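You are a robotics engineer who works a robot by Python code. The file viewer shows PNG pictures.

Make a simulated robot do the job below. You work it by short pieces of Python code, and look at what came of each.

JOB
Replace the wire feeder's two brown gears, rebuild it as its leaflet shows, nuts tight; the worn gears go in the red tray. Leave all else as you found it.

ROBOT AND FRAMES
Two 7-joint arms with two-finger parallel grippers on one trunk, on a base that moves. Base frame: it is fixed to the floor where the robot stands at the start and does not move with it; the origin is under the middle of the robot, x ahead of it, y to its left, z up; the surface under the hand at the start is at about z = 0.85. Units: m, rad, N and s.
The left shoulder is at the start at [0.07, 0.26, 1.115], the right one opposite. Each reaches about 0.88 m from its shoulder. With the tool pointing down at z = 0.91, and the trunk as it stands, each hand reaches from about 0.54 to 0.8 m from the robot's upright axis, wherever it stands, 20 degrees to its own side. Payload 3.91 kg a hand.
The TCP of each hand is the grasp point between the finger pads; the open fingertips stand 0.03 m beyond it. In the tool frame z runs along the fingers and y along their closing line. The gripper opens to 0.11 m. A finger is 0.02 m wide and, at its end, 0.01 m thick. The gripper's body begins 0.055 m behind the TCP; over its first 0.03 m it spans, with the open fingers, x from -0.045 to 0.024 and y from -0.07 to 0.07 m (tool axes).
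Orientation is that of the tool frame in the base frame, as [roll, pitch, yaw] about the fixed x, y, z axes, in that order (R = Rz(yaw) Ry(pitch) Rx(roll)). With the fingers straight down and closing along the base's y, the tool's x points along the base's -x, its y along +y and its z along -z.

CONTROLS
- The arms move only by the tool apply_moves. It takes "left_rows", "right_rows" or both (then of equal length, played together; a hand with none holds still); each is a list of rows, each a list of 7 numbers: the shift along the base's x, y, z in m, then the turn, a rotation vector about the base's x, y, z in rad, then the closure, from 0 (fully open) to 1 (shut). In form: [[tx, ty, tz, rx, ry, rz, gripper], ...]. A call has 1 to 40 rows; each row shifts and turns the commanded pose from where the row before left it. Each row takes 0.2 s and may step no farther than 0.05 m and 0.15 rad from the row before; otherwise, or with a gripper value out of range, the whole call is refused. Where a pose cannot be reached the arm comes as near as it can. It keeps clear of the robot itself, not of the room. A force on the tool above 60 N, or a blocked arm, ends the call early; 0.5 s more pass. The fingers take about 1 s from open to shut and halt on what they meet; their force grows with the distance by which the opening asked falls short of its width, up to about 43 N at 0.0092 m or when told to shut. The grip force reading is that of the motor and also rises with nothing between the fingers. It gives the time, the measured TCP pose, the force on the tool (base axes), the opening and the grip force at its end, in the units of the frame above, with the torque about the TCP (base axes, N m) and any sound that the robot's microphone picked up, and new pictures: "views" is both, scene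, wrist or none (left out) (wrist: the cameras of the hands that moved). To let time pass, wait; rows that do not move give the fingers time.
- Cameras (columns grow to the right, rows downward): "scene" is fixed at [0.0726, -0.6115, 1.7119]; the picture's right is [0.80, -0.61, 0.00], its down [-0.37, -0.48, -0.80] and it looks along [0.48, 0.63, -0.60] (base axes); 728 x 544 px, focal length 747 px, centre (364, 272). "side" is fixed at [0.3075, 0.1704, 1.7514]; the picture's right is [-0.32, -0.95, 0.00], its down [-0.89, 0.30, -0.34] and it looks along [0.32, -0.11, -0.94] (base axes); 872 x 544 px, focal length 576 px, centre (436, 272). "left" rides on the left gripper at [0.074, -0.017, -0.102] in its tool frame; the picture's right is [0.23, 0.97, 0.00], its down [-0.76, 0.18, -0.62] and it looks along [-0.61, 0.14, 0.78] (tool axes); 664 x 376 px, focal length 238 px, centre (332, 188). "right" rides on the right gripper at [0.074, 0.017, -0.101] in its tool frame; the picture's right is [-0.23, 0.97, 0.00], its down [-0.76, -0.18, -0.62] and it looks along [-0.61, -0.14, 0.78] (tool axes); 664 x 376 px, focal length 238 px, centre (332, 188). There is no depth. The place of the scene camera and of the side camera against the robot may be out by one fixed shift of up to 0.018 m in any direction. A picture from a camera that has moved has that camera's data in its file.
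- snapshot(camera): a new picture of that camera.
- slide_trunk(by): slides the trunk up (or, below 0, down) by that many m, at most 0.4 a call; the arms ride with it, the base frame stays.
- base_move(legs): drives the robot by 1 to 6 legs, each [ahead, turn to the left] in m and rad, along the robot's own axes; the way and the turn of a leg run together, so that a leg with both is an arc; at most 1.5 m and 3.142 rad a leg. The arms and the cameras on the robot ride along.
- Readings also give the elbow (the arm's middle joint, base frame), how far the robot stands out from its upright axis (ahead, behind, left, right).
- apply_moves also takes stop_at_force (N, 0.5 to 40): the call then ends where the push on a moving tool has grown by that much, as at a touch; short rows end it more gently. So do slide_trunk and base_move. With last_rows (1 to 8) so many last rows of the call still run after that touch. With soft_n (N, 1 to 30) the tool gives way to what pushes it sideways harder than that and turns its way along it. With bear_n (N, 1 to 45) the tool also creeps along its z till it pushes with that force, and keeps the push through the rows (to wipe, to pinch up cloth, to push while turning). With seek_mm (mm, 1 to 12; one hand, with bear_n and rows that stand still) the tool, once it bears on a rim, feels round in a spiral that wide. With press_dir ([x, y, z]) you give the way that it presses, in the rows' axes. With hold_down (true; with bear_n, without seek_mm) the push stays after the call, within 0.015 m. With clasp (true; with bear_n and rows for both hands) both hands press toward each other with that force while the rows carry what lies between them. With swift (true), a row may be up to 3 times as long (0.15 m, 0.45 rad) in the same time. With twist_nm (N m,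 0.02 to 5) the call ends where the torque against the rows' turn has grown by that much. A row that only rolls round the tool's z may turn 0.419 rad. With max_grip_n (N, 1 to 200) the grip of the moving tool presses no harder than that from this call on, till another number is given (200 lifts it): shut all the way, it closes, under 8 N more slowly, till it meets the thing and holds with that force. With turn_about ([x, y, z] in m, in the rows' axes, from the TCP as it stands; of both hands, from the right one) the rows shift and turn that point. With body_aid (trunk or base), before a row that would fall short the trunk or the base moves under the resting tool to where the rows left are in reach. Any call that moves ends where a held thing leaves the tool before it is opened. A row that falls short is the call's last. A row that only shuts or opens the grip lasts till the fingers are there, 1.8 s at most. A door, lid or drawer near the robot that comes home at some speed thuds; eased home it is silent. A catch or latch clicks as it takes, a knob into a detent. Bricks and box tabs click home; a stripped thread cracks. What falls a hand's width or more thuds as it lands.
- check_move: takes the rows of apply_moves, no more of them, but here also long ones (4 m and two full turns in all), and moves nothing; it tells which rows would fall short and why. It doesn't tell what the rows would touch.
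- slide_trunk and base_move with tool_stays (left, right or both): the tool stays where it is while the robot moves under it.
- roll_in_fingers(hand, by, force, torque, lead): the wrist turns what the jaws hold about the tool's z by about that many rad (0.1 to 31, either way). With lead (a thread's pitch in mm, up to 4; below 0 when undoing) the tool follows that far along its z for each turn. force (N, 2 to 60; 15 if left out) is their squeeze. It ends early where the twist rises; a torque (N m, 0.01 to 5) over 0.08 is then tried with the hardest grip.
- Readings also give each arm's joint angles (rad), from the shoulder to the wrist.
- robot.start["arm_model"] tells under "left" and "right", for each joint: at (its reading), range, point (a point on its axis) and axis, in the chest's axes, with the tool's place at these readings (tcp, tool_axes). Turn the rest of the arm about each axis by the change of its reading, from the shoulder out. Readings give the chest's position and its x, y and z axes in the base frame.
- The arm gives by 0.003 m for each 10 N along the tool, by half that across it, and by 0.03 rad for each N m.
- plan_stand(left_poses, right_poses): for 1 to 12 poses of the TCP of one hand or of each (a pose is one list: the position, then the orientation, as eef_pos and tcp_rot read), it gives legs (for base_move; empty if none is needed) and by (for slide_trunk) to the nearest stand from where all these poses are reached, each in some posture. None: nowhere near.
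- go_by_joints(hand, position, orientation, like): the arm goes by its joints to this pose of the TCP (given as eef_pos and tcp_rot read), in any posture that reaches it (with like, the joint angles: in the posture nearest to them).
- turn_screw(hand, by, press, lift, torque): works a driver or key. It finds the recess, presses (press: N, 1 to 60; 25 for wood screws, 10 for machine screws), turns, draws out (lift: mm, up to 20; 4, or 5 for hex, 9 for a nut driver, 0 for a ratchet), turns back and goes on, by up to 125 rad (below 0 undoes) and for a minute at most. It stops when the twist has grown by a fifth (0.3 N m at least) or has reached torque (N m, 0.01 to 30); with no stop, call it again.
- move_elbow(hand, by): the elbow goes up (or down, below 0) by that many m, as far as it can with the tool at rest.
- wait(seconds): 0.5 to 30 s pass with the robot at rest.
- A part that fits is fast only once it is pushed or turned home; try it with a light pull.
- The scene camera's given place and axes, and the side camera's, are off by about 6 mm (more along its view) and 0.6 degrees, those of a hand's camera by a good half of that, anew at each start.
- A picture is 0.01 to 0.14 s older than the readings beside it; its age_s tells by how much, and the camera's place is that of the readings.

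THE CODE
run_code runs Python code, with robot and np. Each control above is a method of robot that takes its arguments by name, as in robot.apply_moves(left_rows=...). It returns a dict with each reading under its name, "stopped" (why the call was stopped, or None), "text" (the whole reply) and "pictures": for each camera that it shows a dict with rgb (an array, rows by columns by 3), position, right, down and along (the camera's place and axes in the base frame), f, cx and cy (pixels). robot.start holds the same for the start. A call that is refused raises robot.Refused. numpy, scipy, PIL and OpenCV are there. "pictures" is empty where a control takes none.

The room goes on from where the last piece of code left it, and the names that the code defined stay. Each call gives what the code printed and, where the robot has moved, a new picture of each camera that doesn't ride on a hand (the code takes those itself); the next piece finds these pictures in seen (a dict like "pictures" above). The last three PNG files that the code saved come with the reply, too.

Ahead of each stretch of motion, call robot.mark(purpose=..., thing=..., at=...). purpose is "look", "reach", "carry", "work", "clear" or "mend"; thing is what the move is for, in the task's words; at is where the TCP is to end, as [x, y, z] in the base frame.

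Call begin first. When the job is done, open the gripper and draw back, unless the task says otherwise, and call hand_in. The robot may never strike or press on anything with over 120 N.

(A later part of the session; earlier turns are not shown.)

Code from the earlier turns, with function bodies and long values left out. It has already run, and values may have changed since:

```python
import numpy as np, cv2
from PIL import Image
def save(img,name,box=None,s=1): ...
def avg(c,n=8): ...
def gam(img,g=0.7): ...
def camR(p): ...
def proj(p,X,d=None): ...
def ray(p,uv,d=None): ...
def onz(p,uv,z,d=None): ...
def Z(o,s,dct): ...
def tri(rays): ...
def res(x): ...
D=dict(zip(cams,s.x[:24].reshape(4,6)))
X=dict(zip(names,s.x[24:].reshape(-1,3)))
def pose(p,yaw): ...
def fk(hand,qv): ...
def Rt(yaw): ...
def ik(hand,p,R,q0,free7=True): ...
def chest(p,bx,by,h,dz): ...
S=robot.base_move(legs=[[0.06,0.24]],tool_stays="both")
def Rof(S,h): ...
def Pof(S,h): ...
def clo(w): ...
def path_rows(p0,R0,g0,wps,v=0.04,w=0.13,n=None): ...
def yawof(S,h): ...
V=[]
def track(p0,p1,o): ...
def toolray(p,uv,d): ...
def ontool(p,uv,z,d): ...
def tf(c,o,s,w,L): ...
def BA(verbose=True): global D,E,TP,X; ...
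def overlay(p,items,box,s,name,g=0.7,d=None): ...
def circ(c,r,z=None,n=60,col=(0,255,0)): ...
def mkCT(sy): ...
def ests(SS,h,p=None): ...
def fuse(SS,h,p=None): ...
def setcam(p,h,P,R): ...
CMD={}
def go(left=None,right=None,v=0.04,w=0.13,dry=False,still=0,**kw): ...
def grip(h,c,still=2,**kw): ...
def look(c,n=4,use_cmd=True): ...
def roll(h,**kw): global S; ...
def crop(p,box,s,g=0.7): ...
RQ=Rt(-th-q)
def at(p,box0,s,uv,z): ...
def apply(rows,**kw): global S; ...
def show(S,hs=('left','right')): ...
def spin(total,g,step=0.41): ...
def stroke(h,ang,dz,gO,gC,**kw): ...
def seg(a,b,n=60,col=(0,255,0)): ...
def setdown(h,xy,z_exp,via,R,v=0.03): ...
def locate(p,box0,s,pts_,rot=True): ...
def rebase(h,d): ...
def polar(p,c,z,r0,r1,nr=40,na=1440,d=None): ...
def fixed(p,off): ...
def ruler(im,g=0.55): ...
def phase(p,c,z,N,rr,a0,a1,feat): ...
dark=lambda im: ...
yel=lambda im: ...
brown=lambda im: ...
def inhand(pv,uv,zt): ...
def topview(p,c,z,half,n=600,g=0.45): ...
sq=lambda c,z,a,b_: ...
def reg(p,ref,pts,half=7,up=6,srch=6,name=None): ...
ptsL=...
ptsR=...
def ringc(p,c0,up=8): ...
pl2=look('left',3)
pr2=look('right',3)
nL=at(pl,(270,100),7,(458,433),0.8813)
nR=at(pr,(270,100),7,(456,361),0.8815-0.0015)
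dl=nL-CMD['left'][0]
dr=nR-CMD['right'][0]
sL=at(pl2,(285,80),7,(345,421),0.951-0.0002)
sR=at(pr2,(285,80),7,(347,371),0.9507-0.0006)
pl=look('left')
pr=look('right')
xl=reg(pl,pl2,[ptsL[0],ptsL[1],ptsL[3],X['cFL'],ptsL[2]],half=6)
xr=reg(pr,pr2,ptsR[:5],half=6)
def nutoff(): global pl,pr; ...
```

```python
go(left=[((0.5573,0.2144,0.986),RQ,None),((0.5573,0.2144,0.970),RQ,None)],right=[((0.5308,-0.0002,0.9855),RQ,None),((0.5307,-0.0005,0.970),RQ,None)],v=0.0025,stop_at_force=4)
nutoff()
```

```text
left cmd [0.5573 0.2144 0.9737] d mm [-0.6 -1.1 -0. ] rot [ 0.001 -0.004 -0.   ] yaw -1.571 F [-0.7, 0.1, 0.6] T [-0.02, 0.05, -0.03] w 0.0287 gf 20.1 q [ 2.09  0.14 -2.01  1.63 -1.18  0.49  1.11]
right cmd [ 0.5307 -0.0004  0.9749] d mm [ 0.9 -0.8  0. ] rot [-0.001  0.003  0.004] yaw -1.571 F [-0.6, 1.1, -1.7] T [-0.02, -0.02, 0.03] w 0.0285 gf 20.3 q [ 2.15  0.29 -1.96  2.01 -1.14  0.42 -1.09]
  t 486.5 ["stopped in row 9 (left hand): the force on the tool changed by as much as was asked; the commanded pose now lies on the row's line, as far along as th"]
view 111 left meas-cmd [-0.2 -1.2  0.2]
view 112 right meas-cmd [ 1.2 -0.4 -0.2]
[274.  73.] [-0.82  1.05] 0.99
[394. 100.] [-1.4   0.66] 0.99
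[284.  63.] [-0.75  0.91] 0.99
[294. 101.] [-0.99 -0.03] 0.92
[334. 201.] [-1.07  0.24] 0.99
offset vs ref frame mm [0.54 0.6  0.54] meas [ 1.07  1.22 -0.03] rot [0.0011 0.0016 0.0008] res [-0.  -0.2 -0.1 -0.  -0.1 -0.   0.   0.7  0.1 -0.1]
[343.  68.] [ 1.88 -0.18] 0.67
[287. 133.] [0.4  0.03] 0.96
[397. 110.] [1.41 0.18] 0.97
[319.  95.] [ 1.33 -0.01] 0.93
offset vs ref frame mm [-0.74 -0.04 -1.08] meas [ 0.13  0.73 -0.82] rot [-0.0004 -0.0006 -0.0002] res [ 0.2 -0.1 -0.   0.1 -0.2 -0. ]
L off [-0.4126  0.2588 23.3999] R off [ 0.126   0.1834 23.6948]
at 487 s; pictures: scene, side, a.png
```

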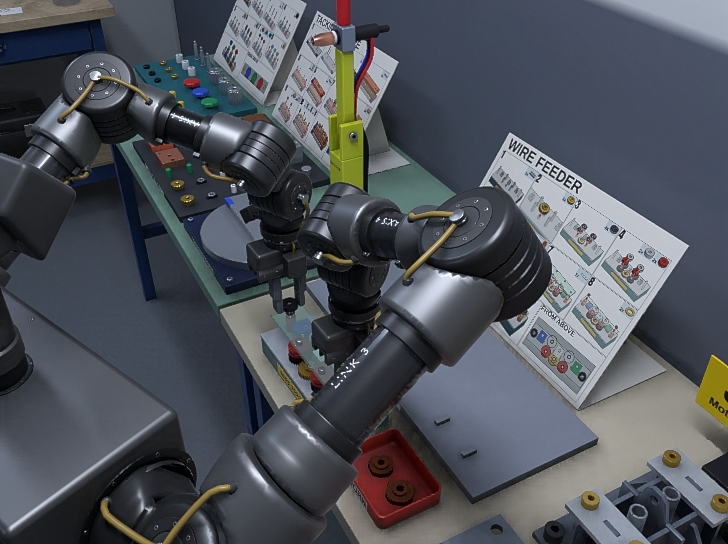

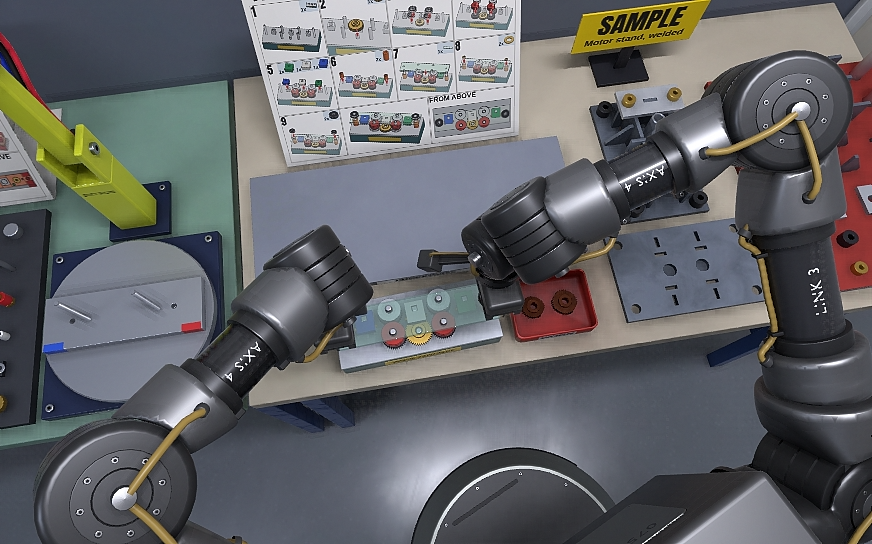

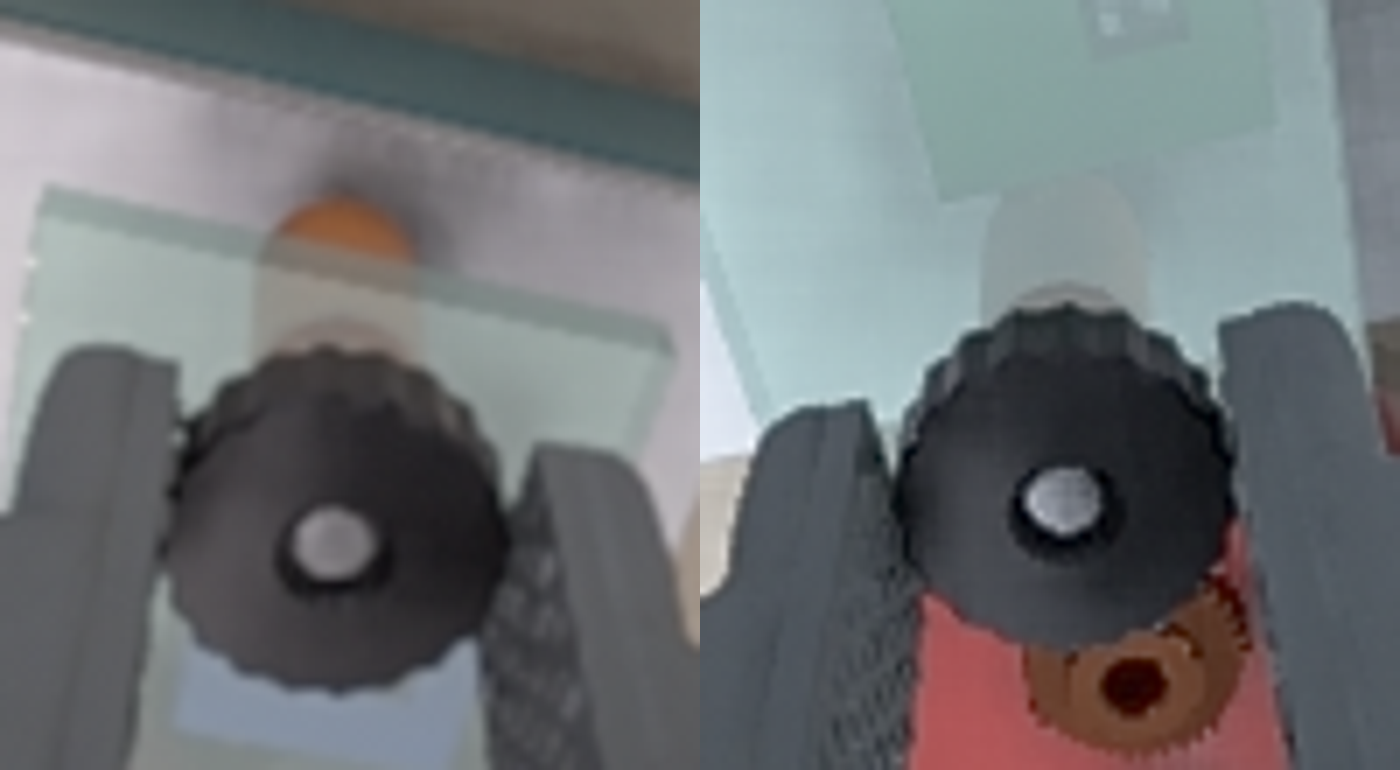

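```python
robot.mark(purpose="work",thing="knurled nuts",at=[0.5307,-0.0005,0.968])
rl=[[0,0,-0.0013,0,0,0,1.0]]+spin(-3.83,1.0);rr=[[0,0,-0.0022,0,0,0,1.0]]+spin(-3.83,1.0)
c=robot.check_move(left_rows=rl,right_rows=rr)['text'];print(c[:600])
if 'every row is in reach' in c:
    apply({'left':rl,'right':rr},twist_nm=0.35)
    pl=look('left');pr=look('right')
    Image.fromarray(np.hstack([crop(pl,(285,100,385,200),7),crop(pr,(285,100,385,200),7)])).save('a.png')
```

```text
every row is in reach
left cmd [0.5573 0.2144 0.9724] d mm [-1.7 -2.1  1.3] rot [ 0.001 -0.001 -0.001] yaw 0.882 F [1.2, -3.9, -1.7] T [-0.01, 0.02, 0.03] w 0.0284 gf 20.5 q [ 2.24  0.07 -2.28  1.68 -0.85  0.6  -2.6 ]
right cmd [ 0.5307 -0.0004  0.9727] d mm [ 0.2 -1.9  1.1] rot [-0.004 -0.004  0.003] yaw 0.882 F [-0.8, -1.9, 2.9] T [0.0, 0.05, 0.05] w 0.0283 gf 19.6 q [ 2.12  0.3  -1.92  2.   -1.2   0.4   2.74]
  t 489.4 []
view 113 left meas-cmd [-1.2 -2.3  0.9]
view 114 right meas-cmd [ 0.2 -1.4  1. ]
at 489 s; pictures: scene, side, a.png
```

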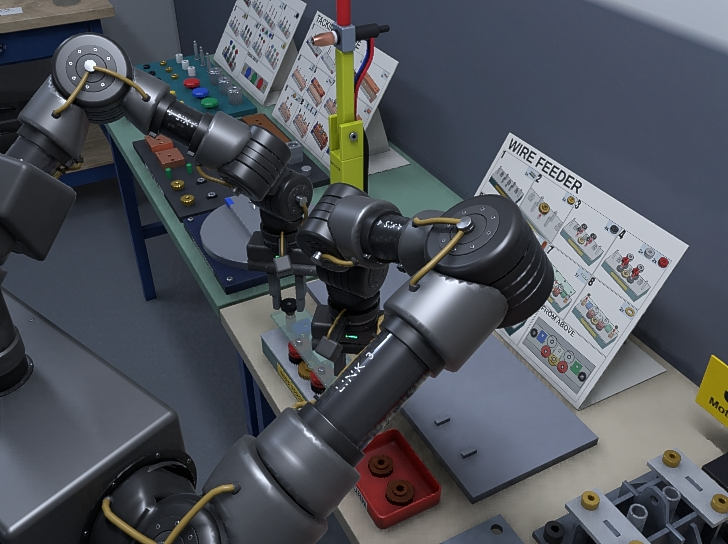

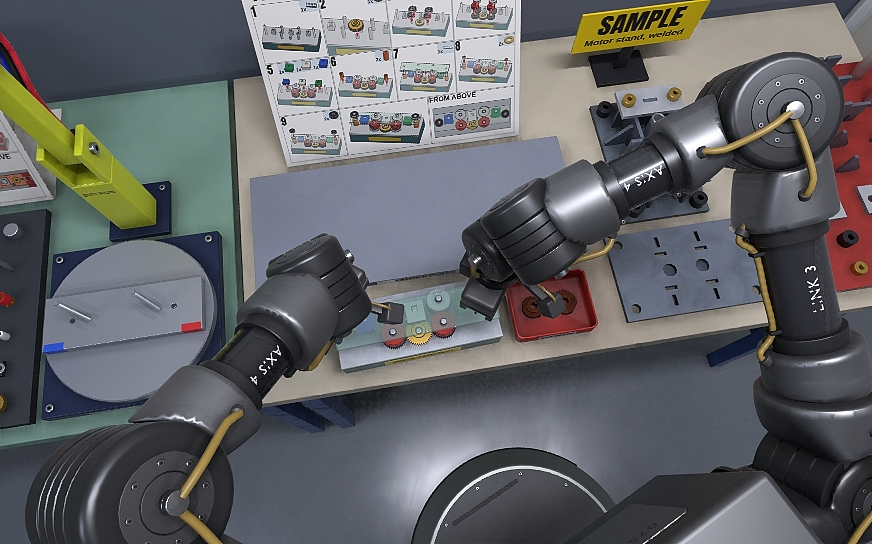

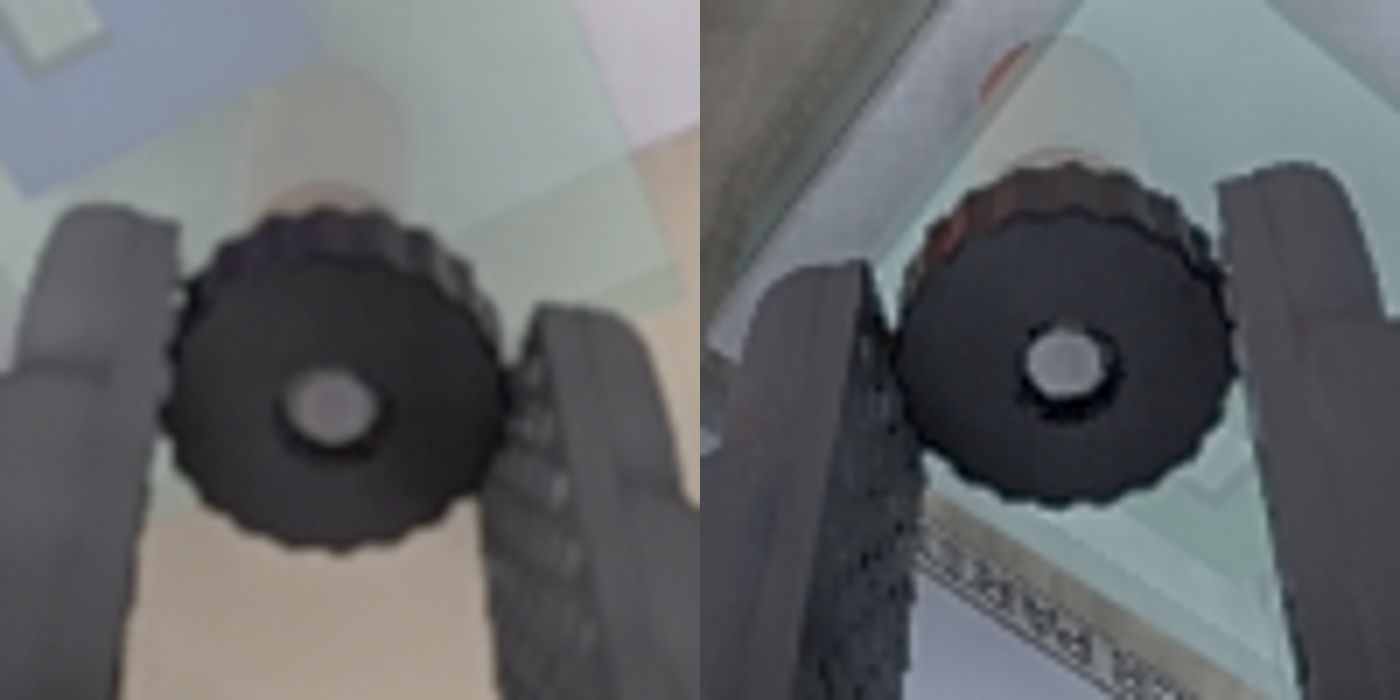

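```python
gO=clo(0.039);gC=clo(0.0245)
def trows(ang,dz,shift=(0,0,0),gC_=None):
    g=gC if gC_ is None else gC_
    r=[[0,0,0,0,0,0,gO]]
    if any(shift): r+=[[*shift,0,0,0,gO]]
    return r+spin(ang,gO)+[[0,0,0,0,0,0,g],[0,0,dz,0,0,0,g]]+spin(-ang,g)
rl=trows(5.4,-0.0012,(0,-0.0005,0.0001));rr=trows(5.4,-0.0012,(0,-0.0002,0.0005))
c=robot.check_move(left_rows=rl,right_rows=rr)['text'];print(len(rl),c[:600])
if 'every row is in reach' in c:
    apply({'left':rl,'right':rr},twist_nm=0.35,max_grip_n=200)
    pl_,pr_=pl,pr
    pl=look('left');pr=look('right')
    Image.fromarray(np.vstack([np.hstack([crop(a,(285,100,385,200),7),crop(b,(285,100,385,200),7)]) for a,b in((pl_,pr_),(pl,pr))])).save('a.png')
```

```text
34 every row is in reach
left cmd [0.5573 0.2139 0.9713] d mm [-1.1 -1.7  0.8] rot [ 0.002  0.005 -0.003] yaw 0.882 F [-1.0, 1.3, 1.1] T [0.01, 0.04, 0.05] w 0.0287 gf 17.3 q [ 2.25  0.05 -2.3   1.68 -0.82  0.61 -2.58]
right cmd [ 0.5307 -0.0006  0.972 ] d mm [ 0.5 -1.4  1.4] rot [-0.006 -0.004 -0.004] yaw 0.882 F [2.2, -1.3, -0.4] T [-0.05, 0.02, 0.0] w 0.0283 gf 17.2 q [ 2.08  0.31 -1.86  2.   -1.26  0.39  2.74]
  t 498.7 []
view 115 left meas-cmd [-0.8 -2.1  0.9]
view 116 right meas-cmd [ 0.4 -1.4  1.3]
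at 499 s; pictures: scene, side, a.png
```

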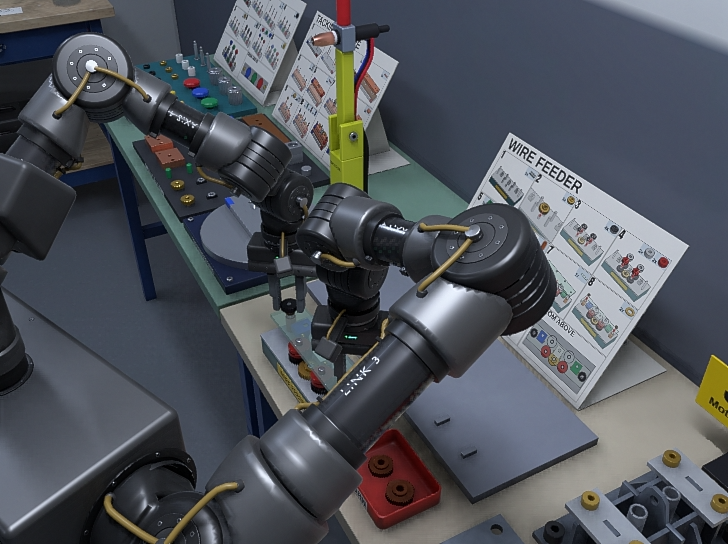

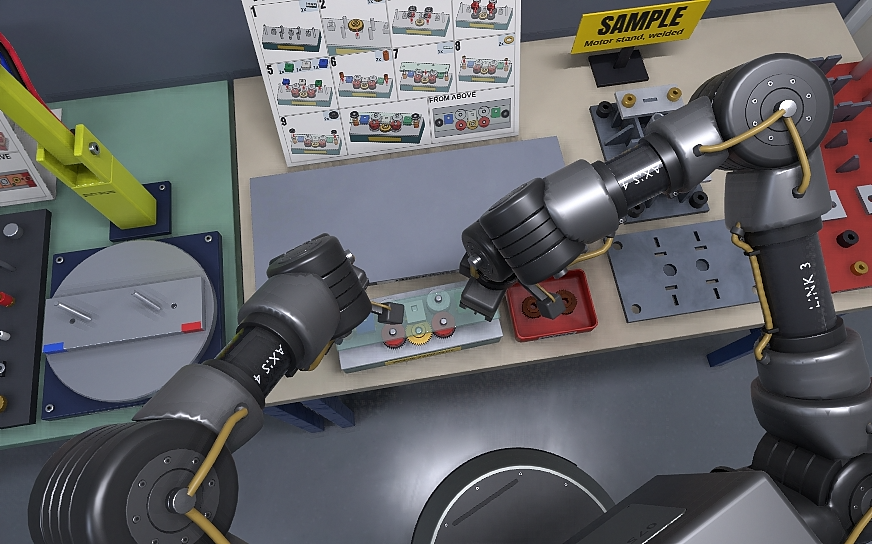

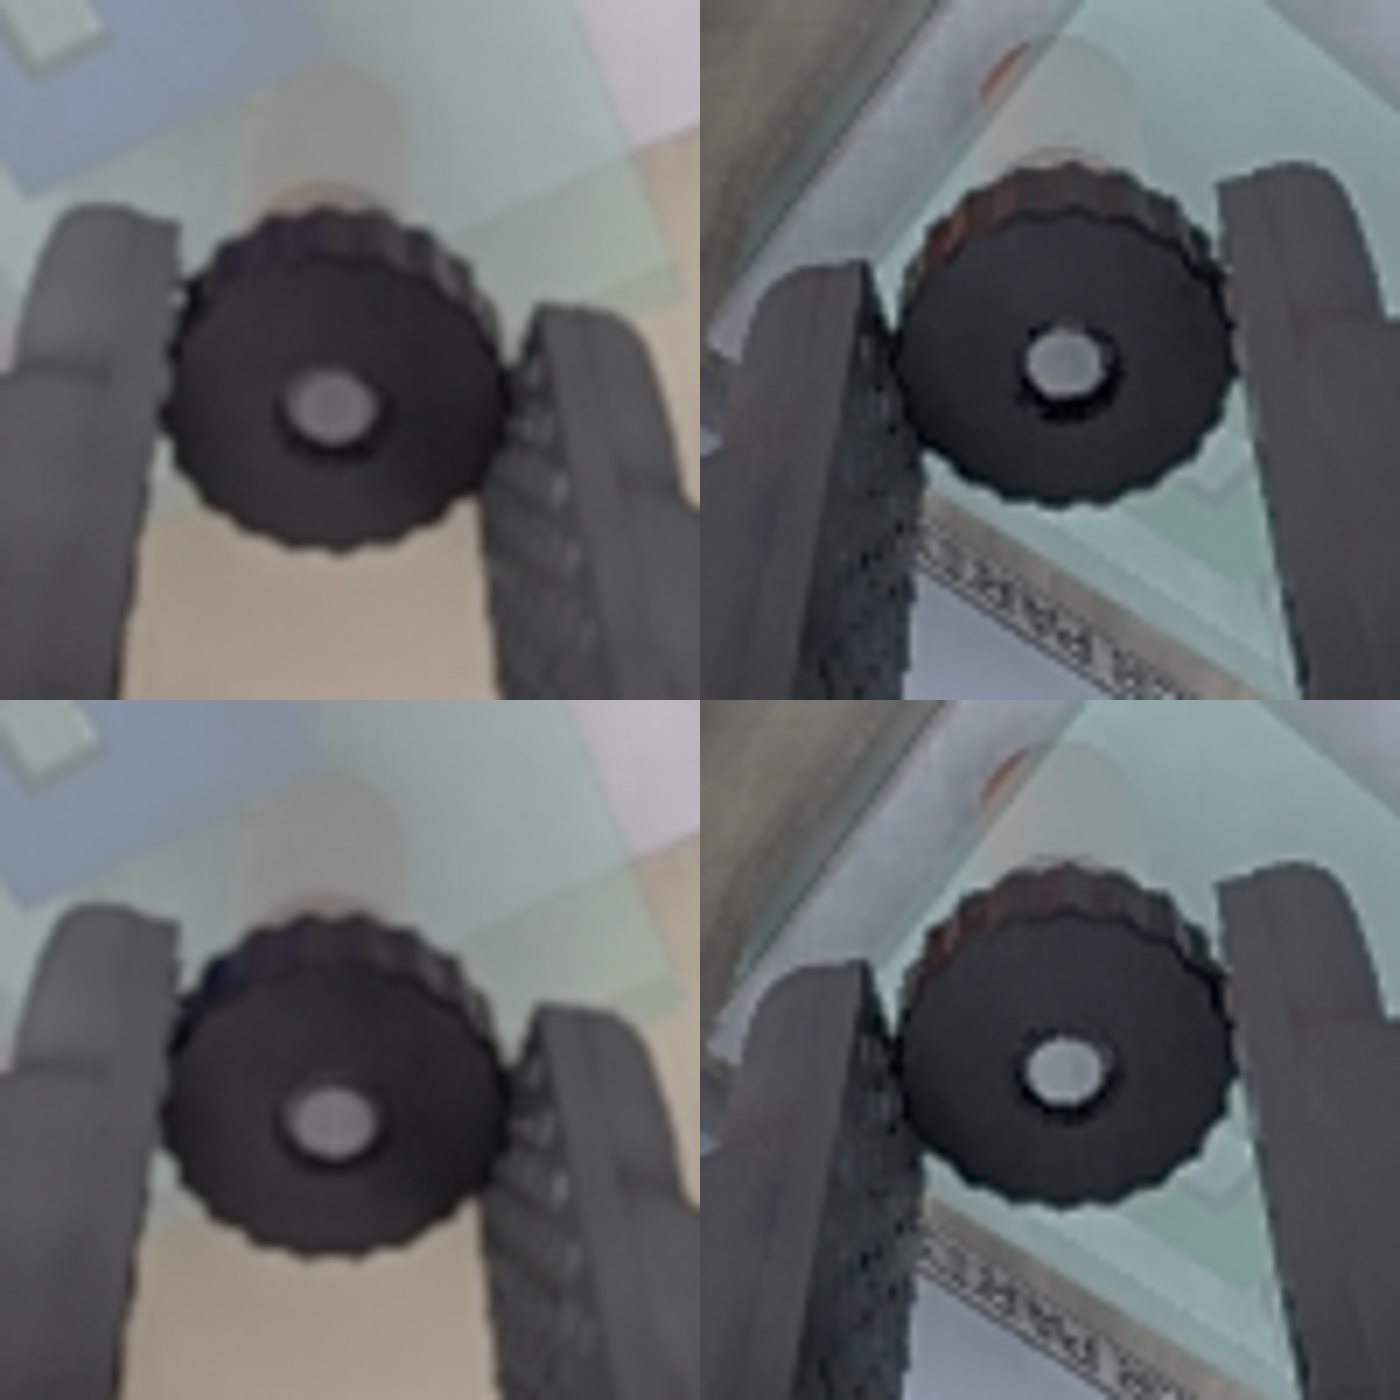

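```python
turned=3.83+5.4
for i in range(2):
    rl=trows(5.4,-0.0011);rr=trows(5.4,-0.0011)
    c=robot.check_move(left_rows=rl,right_rows=rr)['text']
    if 'every row is in reach' not in c: print(c);break
    apply({'left':rl,'right':rr},twist_nm=0.25)
    if S['stopped']: print(S['text']);break
    turned+=5.4
print(turned)
pl_,pr_=pl,pr
pl=look('left');pr=look('right')
Image.fromarray(np.vstack([np.hstack([crop(a,(285,100,385,200),7),crop(b,(285,100,385,200),7)]) for a,b in((pl_,pr_),(pl,pr))])).save('a.png')
```

```text
left cmd [0.5573 0.2139 0.9702] d mm [-1.  -1.   0.7] rot [-0.     0.002 -0.   ] yaw 0.882 F [1.9, -1.0, -0.2] T [0.02, -0.01, 0.0] w 0.0293 gf 19.4 q [ 2.23  0.07 -2.27  1.68 -0.87  0.59 -2.6 ]
right cmd [ 0.5307 -0.0006  0.9709] d mm [ 0.2 -1.1  1.3] rot [-0.005 -0.002  0.002] yaw 0.882 F [-0.8, 1.0, 0.4] T [-0.02, 0.01, 0.05] w 0.0291 gf 19.3 q [ 2.08  0.31 -1.85  2.   -1.26  0.38  2.73]
  t 507.2 []
left cmd [0.5573 0.2139 0.9691] d mm [-0.6 -1.1  1.1] rot [ 0.    -0.    -0.005] yaw 0.882 F [4.6, 0.6, 1.0] T [0.05, -0.06, 0.05] w 0.0293 gf 21.3 q [ 2.23  0.06 -2.28  1.68 -0.85  0.59 -2.6 ]
right cmd [ 0.5307 -0.0006  0.9698] d mm [ 0.4 -1.4  0.5] rot [-0.004 -0.001 -0.001] yaw 0.882 F [-2.1, -0.4, 0.0] T [-0.05, 0.01, 0.01] w 0.0293 gf 20.8 q [ 2.07  0.31 -1.85  2.   -1.26  0.38  2.73]
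  t 515.3 []
20.03
view 117 left meas-cmd [-0.7 -1.   0.6]
view 118 right meas-cmd [ 0.6 -1.1  1. ]
at 515 s; pictures: scene, side, a.png
```

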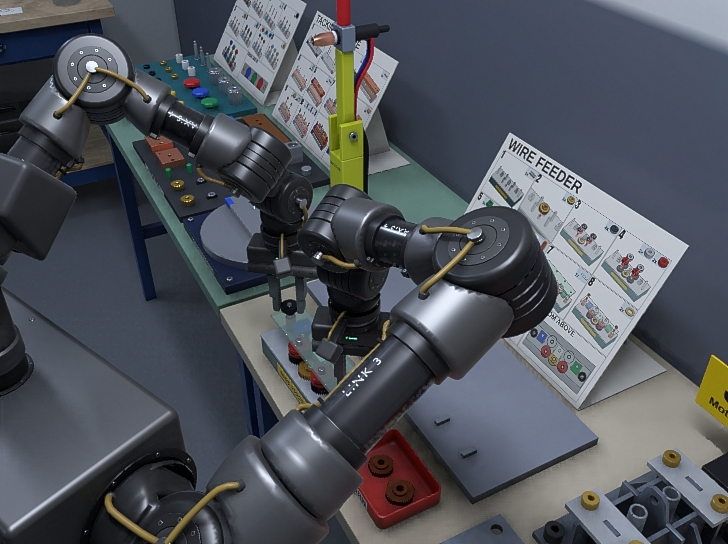

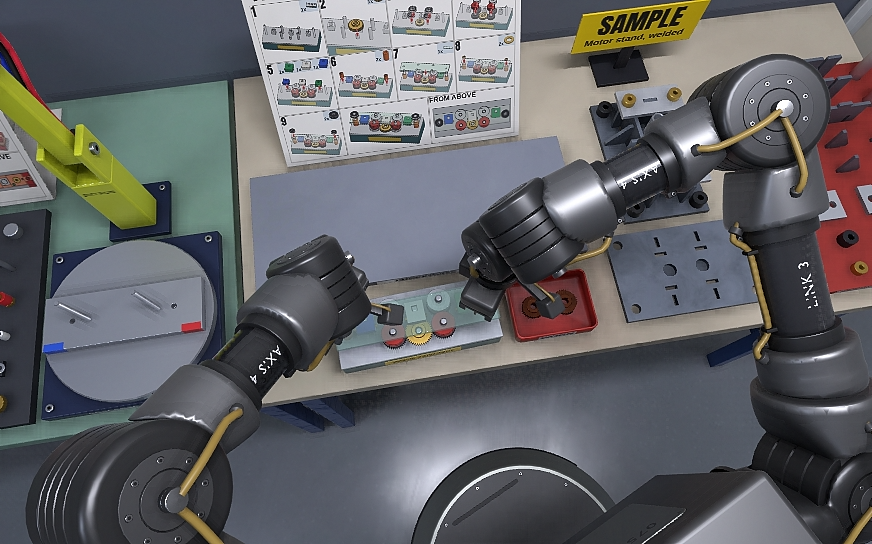

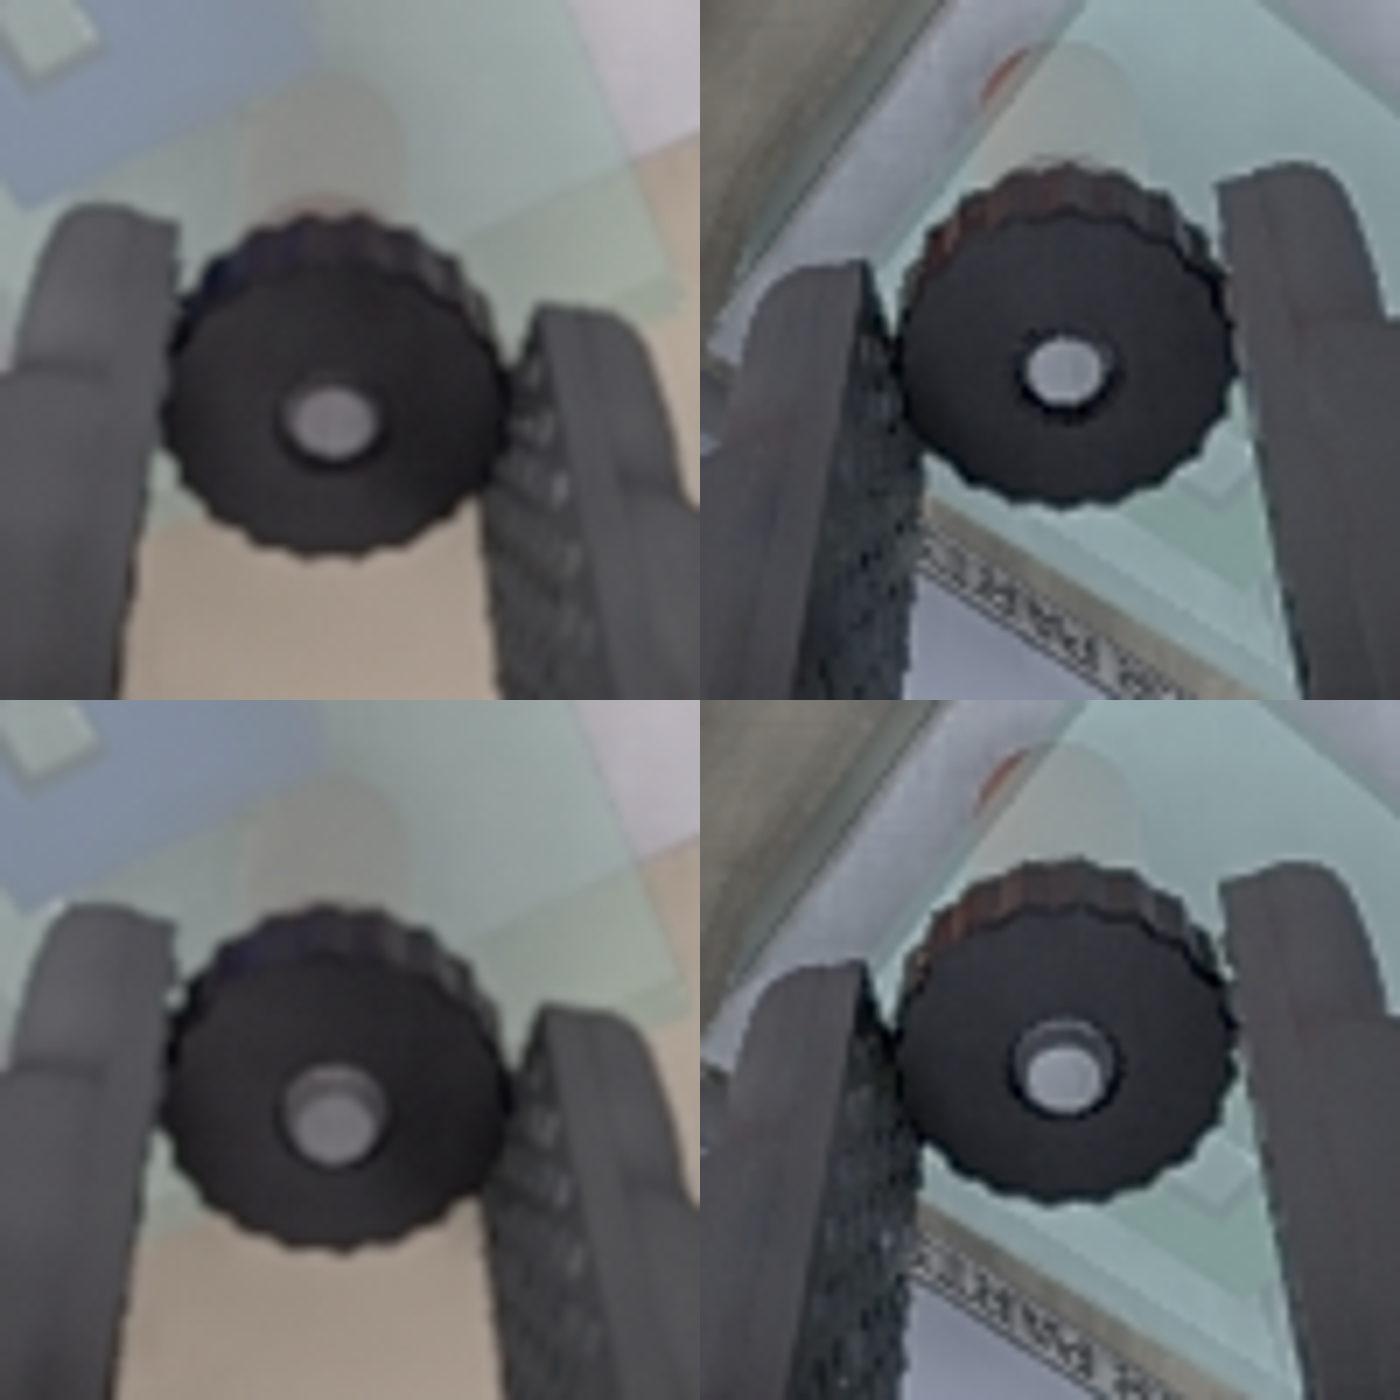

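```python
def trows2(ang,dz,step=0.3,g=None):
    g=gC if g is None else g
    return [[0,0,0,0,0,0,gO]]+spin(ang,gO)+[[0,0,0,0,0,0,g],[0,0,dz,0,0,0,g]]+spin(-ang,g,step)
rl=trows2(5.4,-0.0011);rr=trows2(5.4,-0.0011)
c=robot.check_move(left_rows=rl,right_rows=rr)['text'];print(len(rl),c[:200])
apply({'left':rl,'right':rr},twist_nm=0.18)
print(S['text'][:1500])
pl_,pr_=pl,pr
pl=look('left');pr=look('right')
Image.fromarray(np.hstack([crop(pl,(285,100,385,200),7),crop(pr,(285,100,385,200),7)])).save('a.png')
```

```text
38 every row is in reach
left cmd [0.5573 0.2139 0.968 ] d mm [-0.1 -0.3  0.3] rot [ 0.     0.001 -0.005] yaw 0.908 F [-0.2, -0.4, 0.6] T [-0.08, -0.03, -0.15] w 0.0287 gf 19.4 q [ 2.23  0.06 -2.29  1.68 -0.83  0.59 -2.57]
right cmd [ 0.5307 -0.0006  0.9687] d mm [ 1.5 -0.1 -0.2] rot [-0.004 -0.    -0.004] yaw 0.908 F [0.0, 0.3, 0.7] T [0.02, 0.03, -0.12] w 0.0282 gf 18.9 q [ 2.08  0.3  -1.87  2.   -1.24  0.38  2.71]
  t 525.1 ['stopped in row 38 (right hand): the torque grew by the amount asked; the commanded pose is now the measured one']
time: 525.1
left_eef_pos: [0.5574, 0.214, 0.9673]
left_tcp_rot: [3.14, -0.001, -2.358]
left_wrist_force: [-0.2, -0.4, 0.6]
left_ft_torque: [-0.08, -0.03, -0.15]
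left_grip_width: 0.0287
left_grasp_force: 19.4
left_joint angles: [2.234, 0.059, -2.293, 1.682, -0.833, 0.59, -2.566]
left_elbow: [0.3691, 0.348, 1.338]
right_eef_pos: [0.5327, -0.0011, 0.9685]
right_tcp_rot: [-3.14, -0.003, -2.358]
right_wrist_force: [0.0, 0.3, 0.7]
right_ft_torque: [0.02, 0.03, -0.12]
right_grip_width: 0.0282
right_grasp_force: 18.9
right_joint angles: [2.075, 0.305, -1.871, 2.004, -1.244, 0.377, 2.71]
right_elbow: [0.5258, -0.2361, 1.2895]
left joints allow a turn about the tool's z of: [0.524, -5.76]
right joints allow a turn about the tool's z of: [0.175, -5.76]
trunk travel left (down, up): [-0.629, 0.311]
robot x, y, heading: [0.0586, 0.005, 0.243]
stands out: [0.582, 0.284, 0.334, 0.412]
chest position: [0.0598, 0.0077, 1.1187]
chest axes: [[0.9719, 0.2355, -0.0001], [-0.2355, 0.9719, 0.0001], [0.0001, -0.0001, 1.0]]
stopped in row 38 (right hand): the torque grew by the amount asked; the commanded pose is now the measured one
view 119 left meas-cmd [-0.  -0.9  0.4]
view 120 right meas-cmd [ 1.5 -0.4 -0.5]
at 525 s; pictures: scene, side, a.png
```

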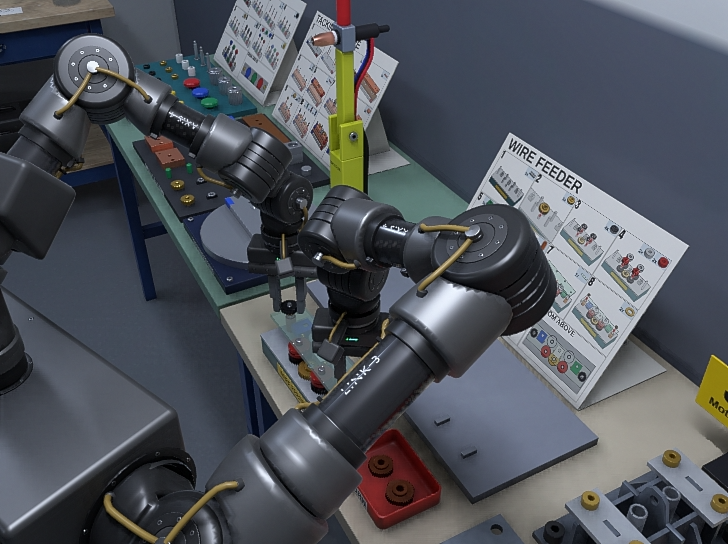

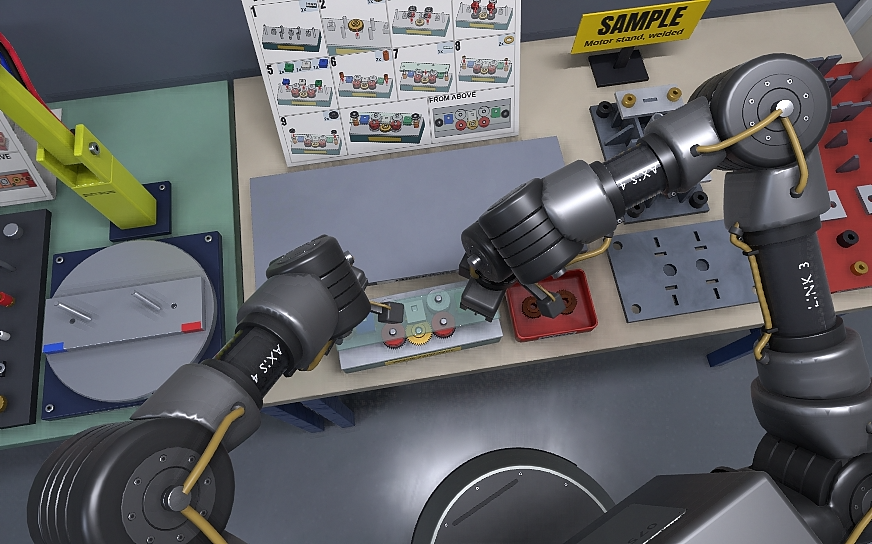

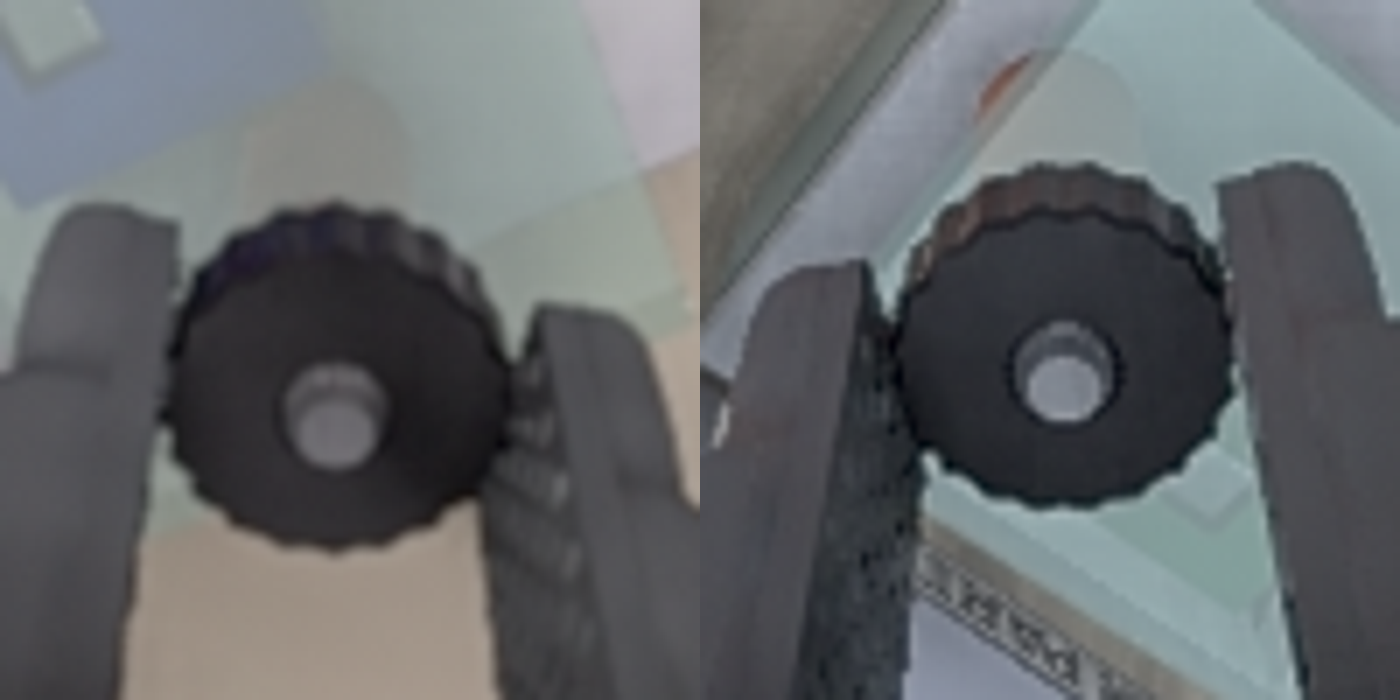

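```python
r=[[0,0,0,0,0,0,gO]]+spin(1.7,gO)+[[0,0,0,0,0,0,1.0],[0,0,0,0,0,0,1.0]]
print(robot.check_move(left_rows=r,right_rows=r)['text'][:200])
apply({'left':r,'right':[list(a) for a in r]},max_grip_n=200)
pl0=look('left');pr0=look('right')
y0=S['right_tcp_rot'][2]
apply({'right':[[0,0,0,0,0,-0.04,1.0]]*35},twist_nm=0.7)
print('turned',y0-S['right_tcp_rot'][2])
pr=look('right')
Image.fromarray(np.hstack([crop(pr0,(285,100,385,200),7),crop(pr,(285,100,385,200),7)])).save('a.png')
```

```text
every row is in reach
left cmd [0.5573 0.2139 0.968 ] d mm [-0.5 -0.7 -0.4] rot [-0.004 -0.     0.002] yaw 2.608 F [-1.19, -0.33, -0.2] T [0.01, -0.02, 0.01] w 0.0287 gf 42.8 q [ 2.1   0.14 -2.06  1.64 -1.12  0.5  -0.97]
right cmd [ 0.5307 -0.0006  0.9687] d mm [ 0.3 -0.2 -0.1] rot [ 0.006 -0.007  0.004] yaw 2.608 F [-1.48, -1.23, -0.2] T [0.04, -0.04, 0.01] w 0.0283 gf 42.9 q [ 2.14  0.29 -1.96  2.02 -1.13  0.39  1.02]
  t 527.9 []
view 121 left meas-cmd [-0.2 -0.7 -0.3]
view 122 right meas-cmd [ 0.6 -0.5  0.3]
right cmd [ 0.5307 -0.0006  0.9687] d mm [ 0.9 -0.2 -0.3] rot [-0.007 -0.003  0.   ] yaw 1.208 F [0.8, -0.7, 0.0] T [0.02, 0.01, 0.04] w 0.0282 gf 43.2 q [ 2.08  0.3  -1.88  2.   -1.23  0.38  2.41]
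  t 538.4 []
turned 1.404
view 123 right meas-cmd [ 1.2 -0.2 -0.1]
at 538 s; pictures: scene, side, a.png
```

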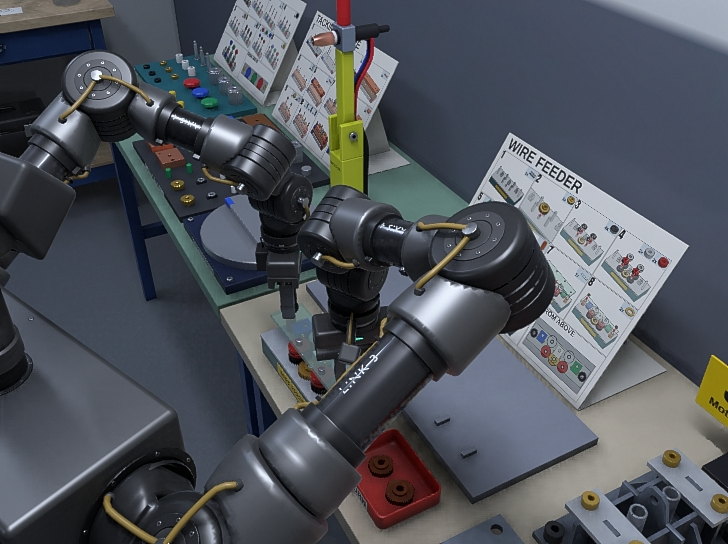

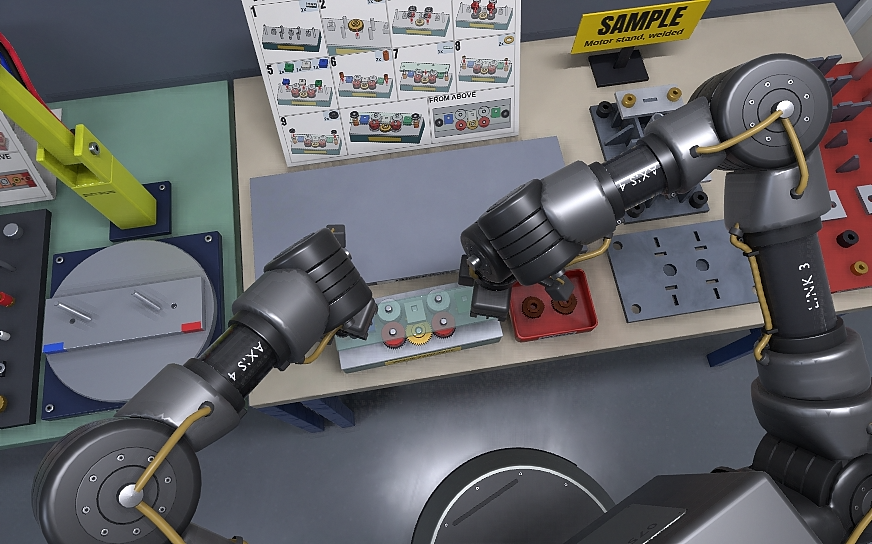

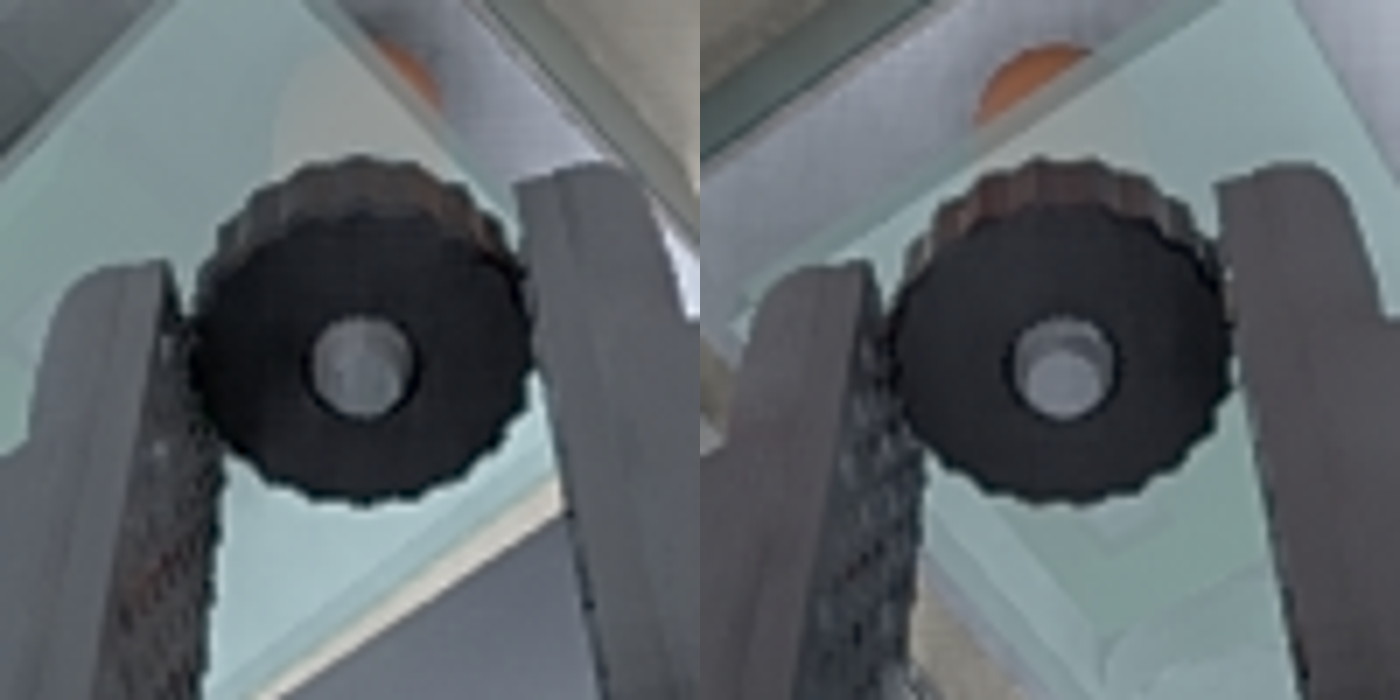

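```python
from scipy.ndimage import map_coordinates
def unwarp(p,z=None,c=None,R=0.019,n=380):
    h=p['cam'];z=p['P'][2]-0.0207 if z is None else z;c=p['P'][:2] if c is None else c
    a=np.linspace(-R,R,n);YY,XX=np.meshgrid(-a,-a)   # row: -x, col: -y  (view from above, x up)
    P3=np.c_[c[0]+XX.ravel(),c[1]+YY.ravel(),np.full(n*n,z)]
    uv=proj(p,P3,D[h]);im=gam(p['rgb'],0.55)
    return np.stack([map_coordinates(im[...,k].astype(float),[uv[:,1]-0.5,uv[:,0]-0.5],order=3).reshape(n,n) for k in range(3)],-1).clip(0,255).astype(np.uint8)
Image.fromarray(np.vstack([np.hstack([unwarp(V[i],n=500) for i in (120,122,123)]),np.hstack([unwarp(V[i],n=500) for i in (119,121,117)])])).save('a.png')
print(S['text'][:900])
```

```text
time: 538.4
left_eef_pos: [0.5565, 0.2127, 0.967]
left_tcp_rot: [3.138, -0.003, -0.653]
left_wrist_force: [-2.3, -1.3, 1.3]
left_ft_torque: [0.02, 0.06, -0.05]
left_grip_width: 0.0287
left_grasp_force: 43.4
left_joint angles: [2.105, 0.136, -2.058, 1.642, -1.122, 0.501, -0.97]
left_elbow: [0.3807, 0.3746, 1.2994]
right_eef_pos: [0.532, -0.0011, 0.9689]
right_tcp_rot: [-3.135, -0.005, -2.053]
right_wrist_force: [0.8, -0.7, 0.0]
right_ft_torque: [0.02, 0.01, 0.04]
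right_grip_width: 0.0282
right_grasp_force: 43.2
right_joint angles: [2.082, 0.3, -1.883, 2.004, -1.234, 0.38, 2.409]
right_elbow: [0.5248, -0.2324, 1.2914]
right joints allow a turn about the tool's z of: [0.524, -5.411]
trunk travel left (down, up): [-0.629, 0.311]
robot x, y, heading: [0.0586, 0.005, 0.243]
stands out: [0.617, 0.284, 0.353, 0.41]
chest position: [0.0597, 0.0076, 1.1185]
chest axes: [[0.9719, 0.2352, 0.0001], [
at 538 s; pictures: a.png
```

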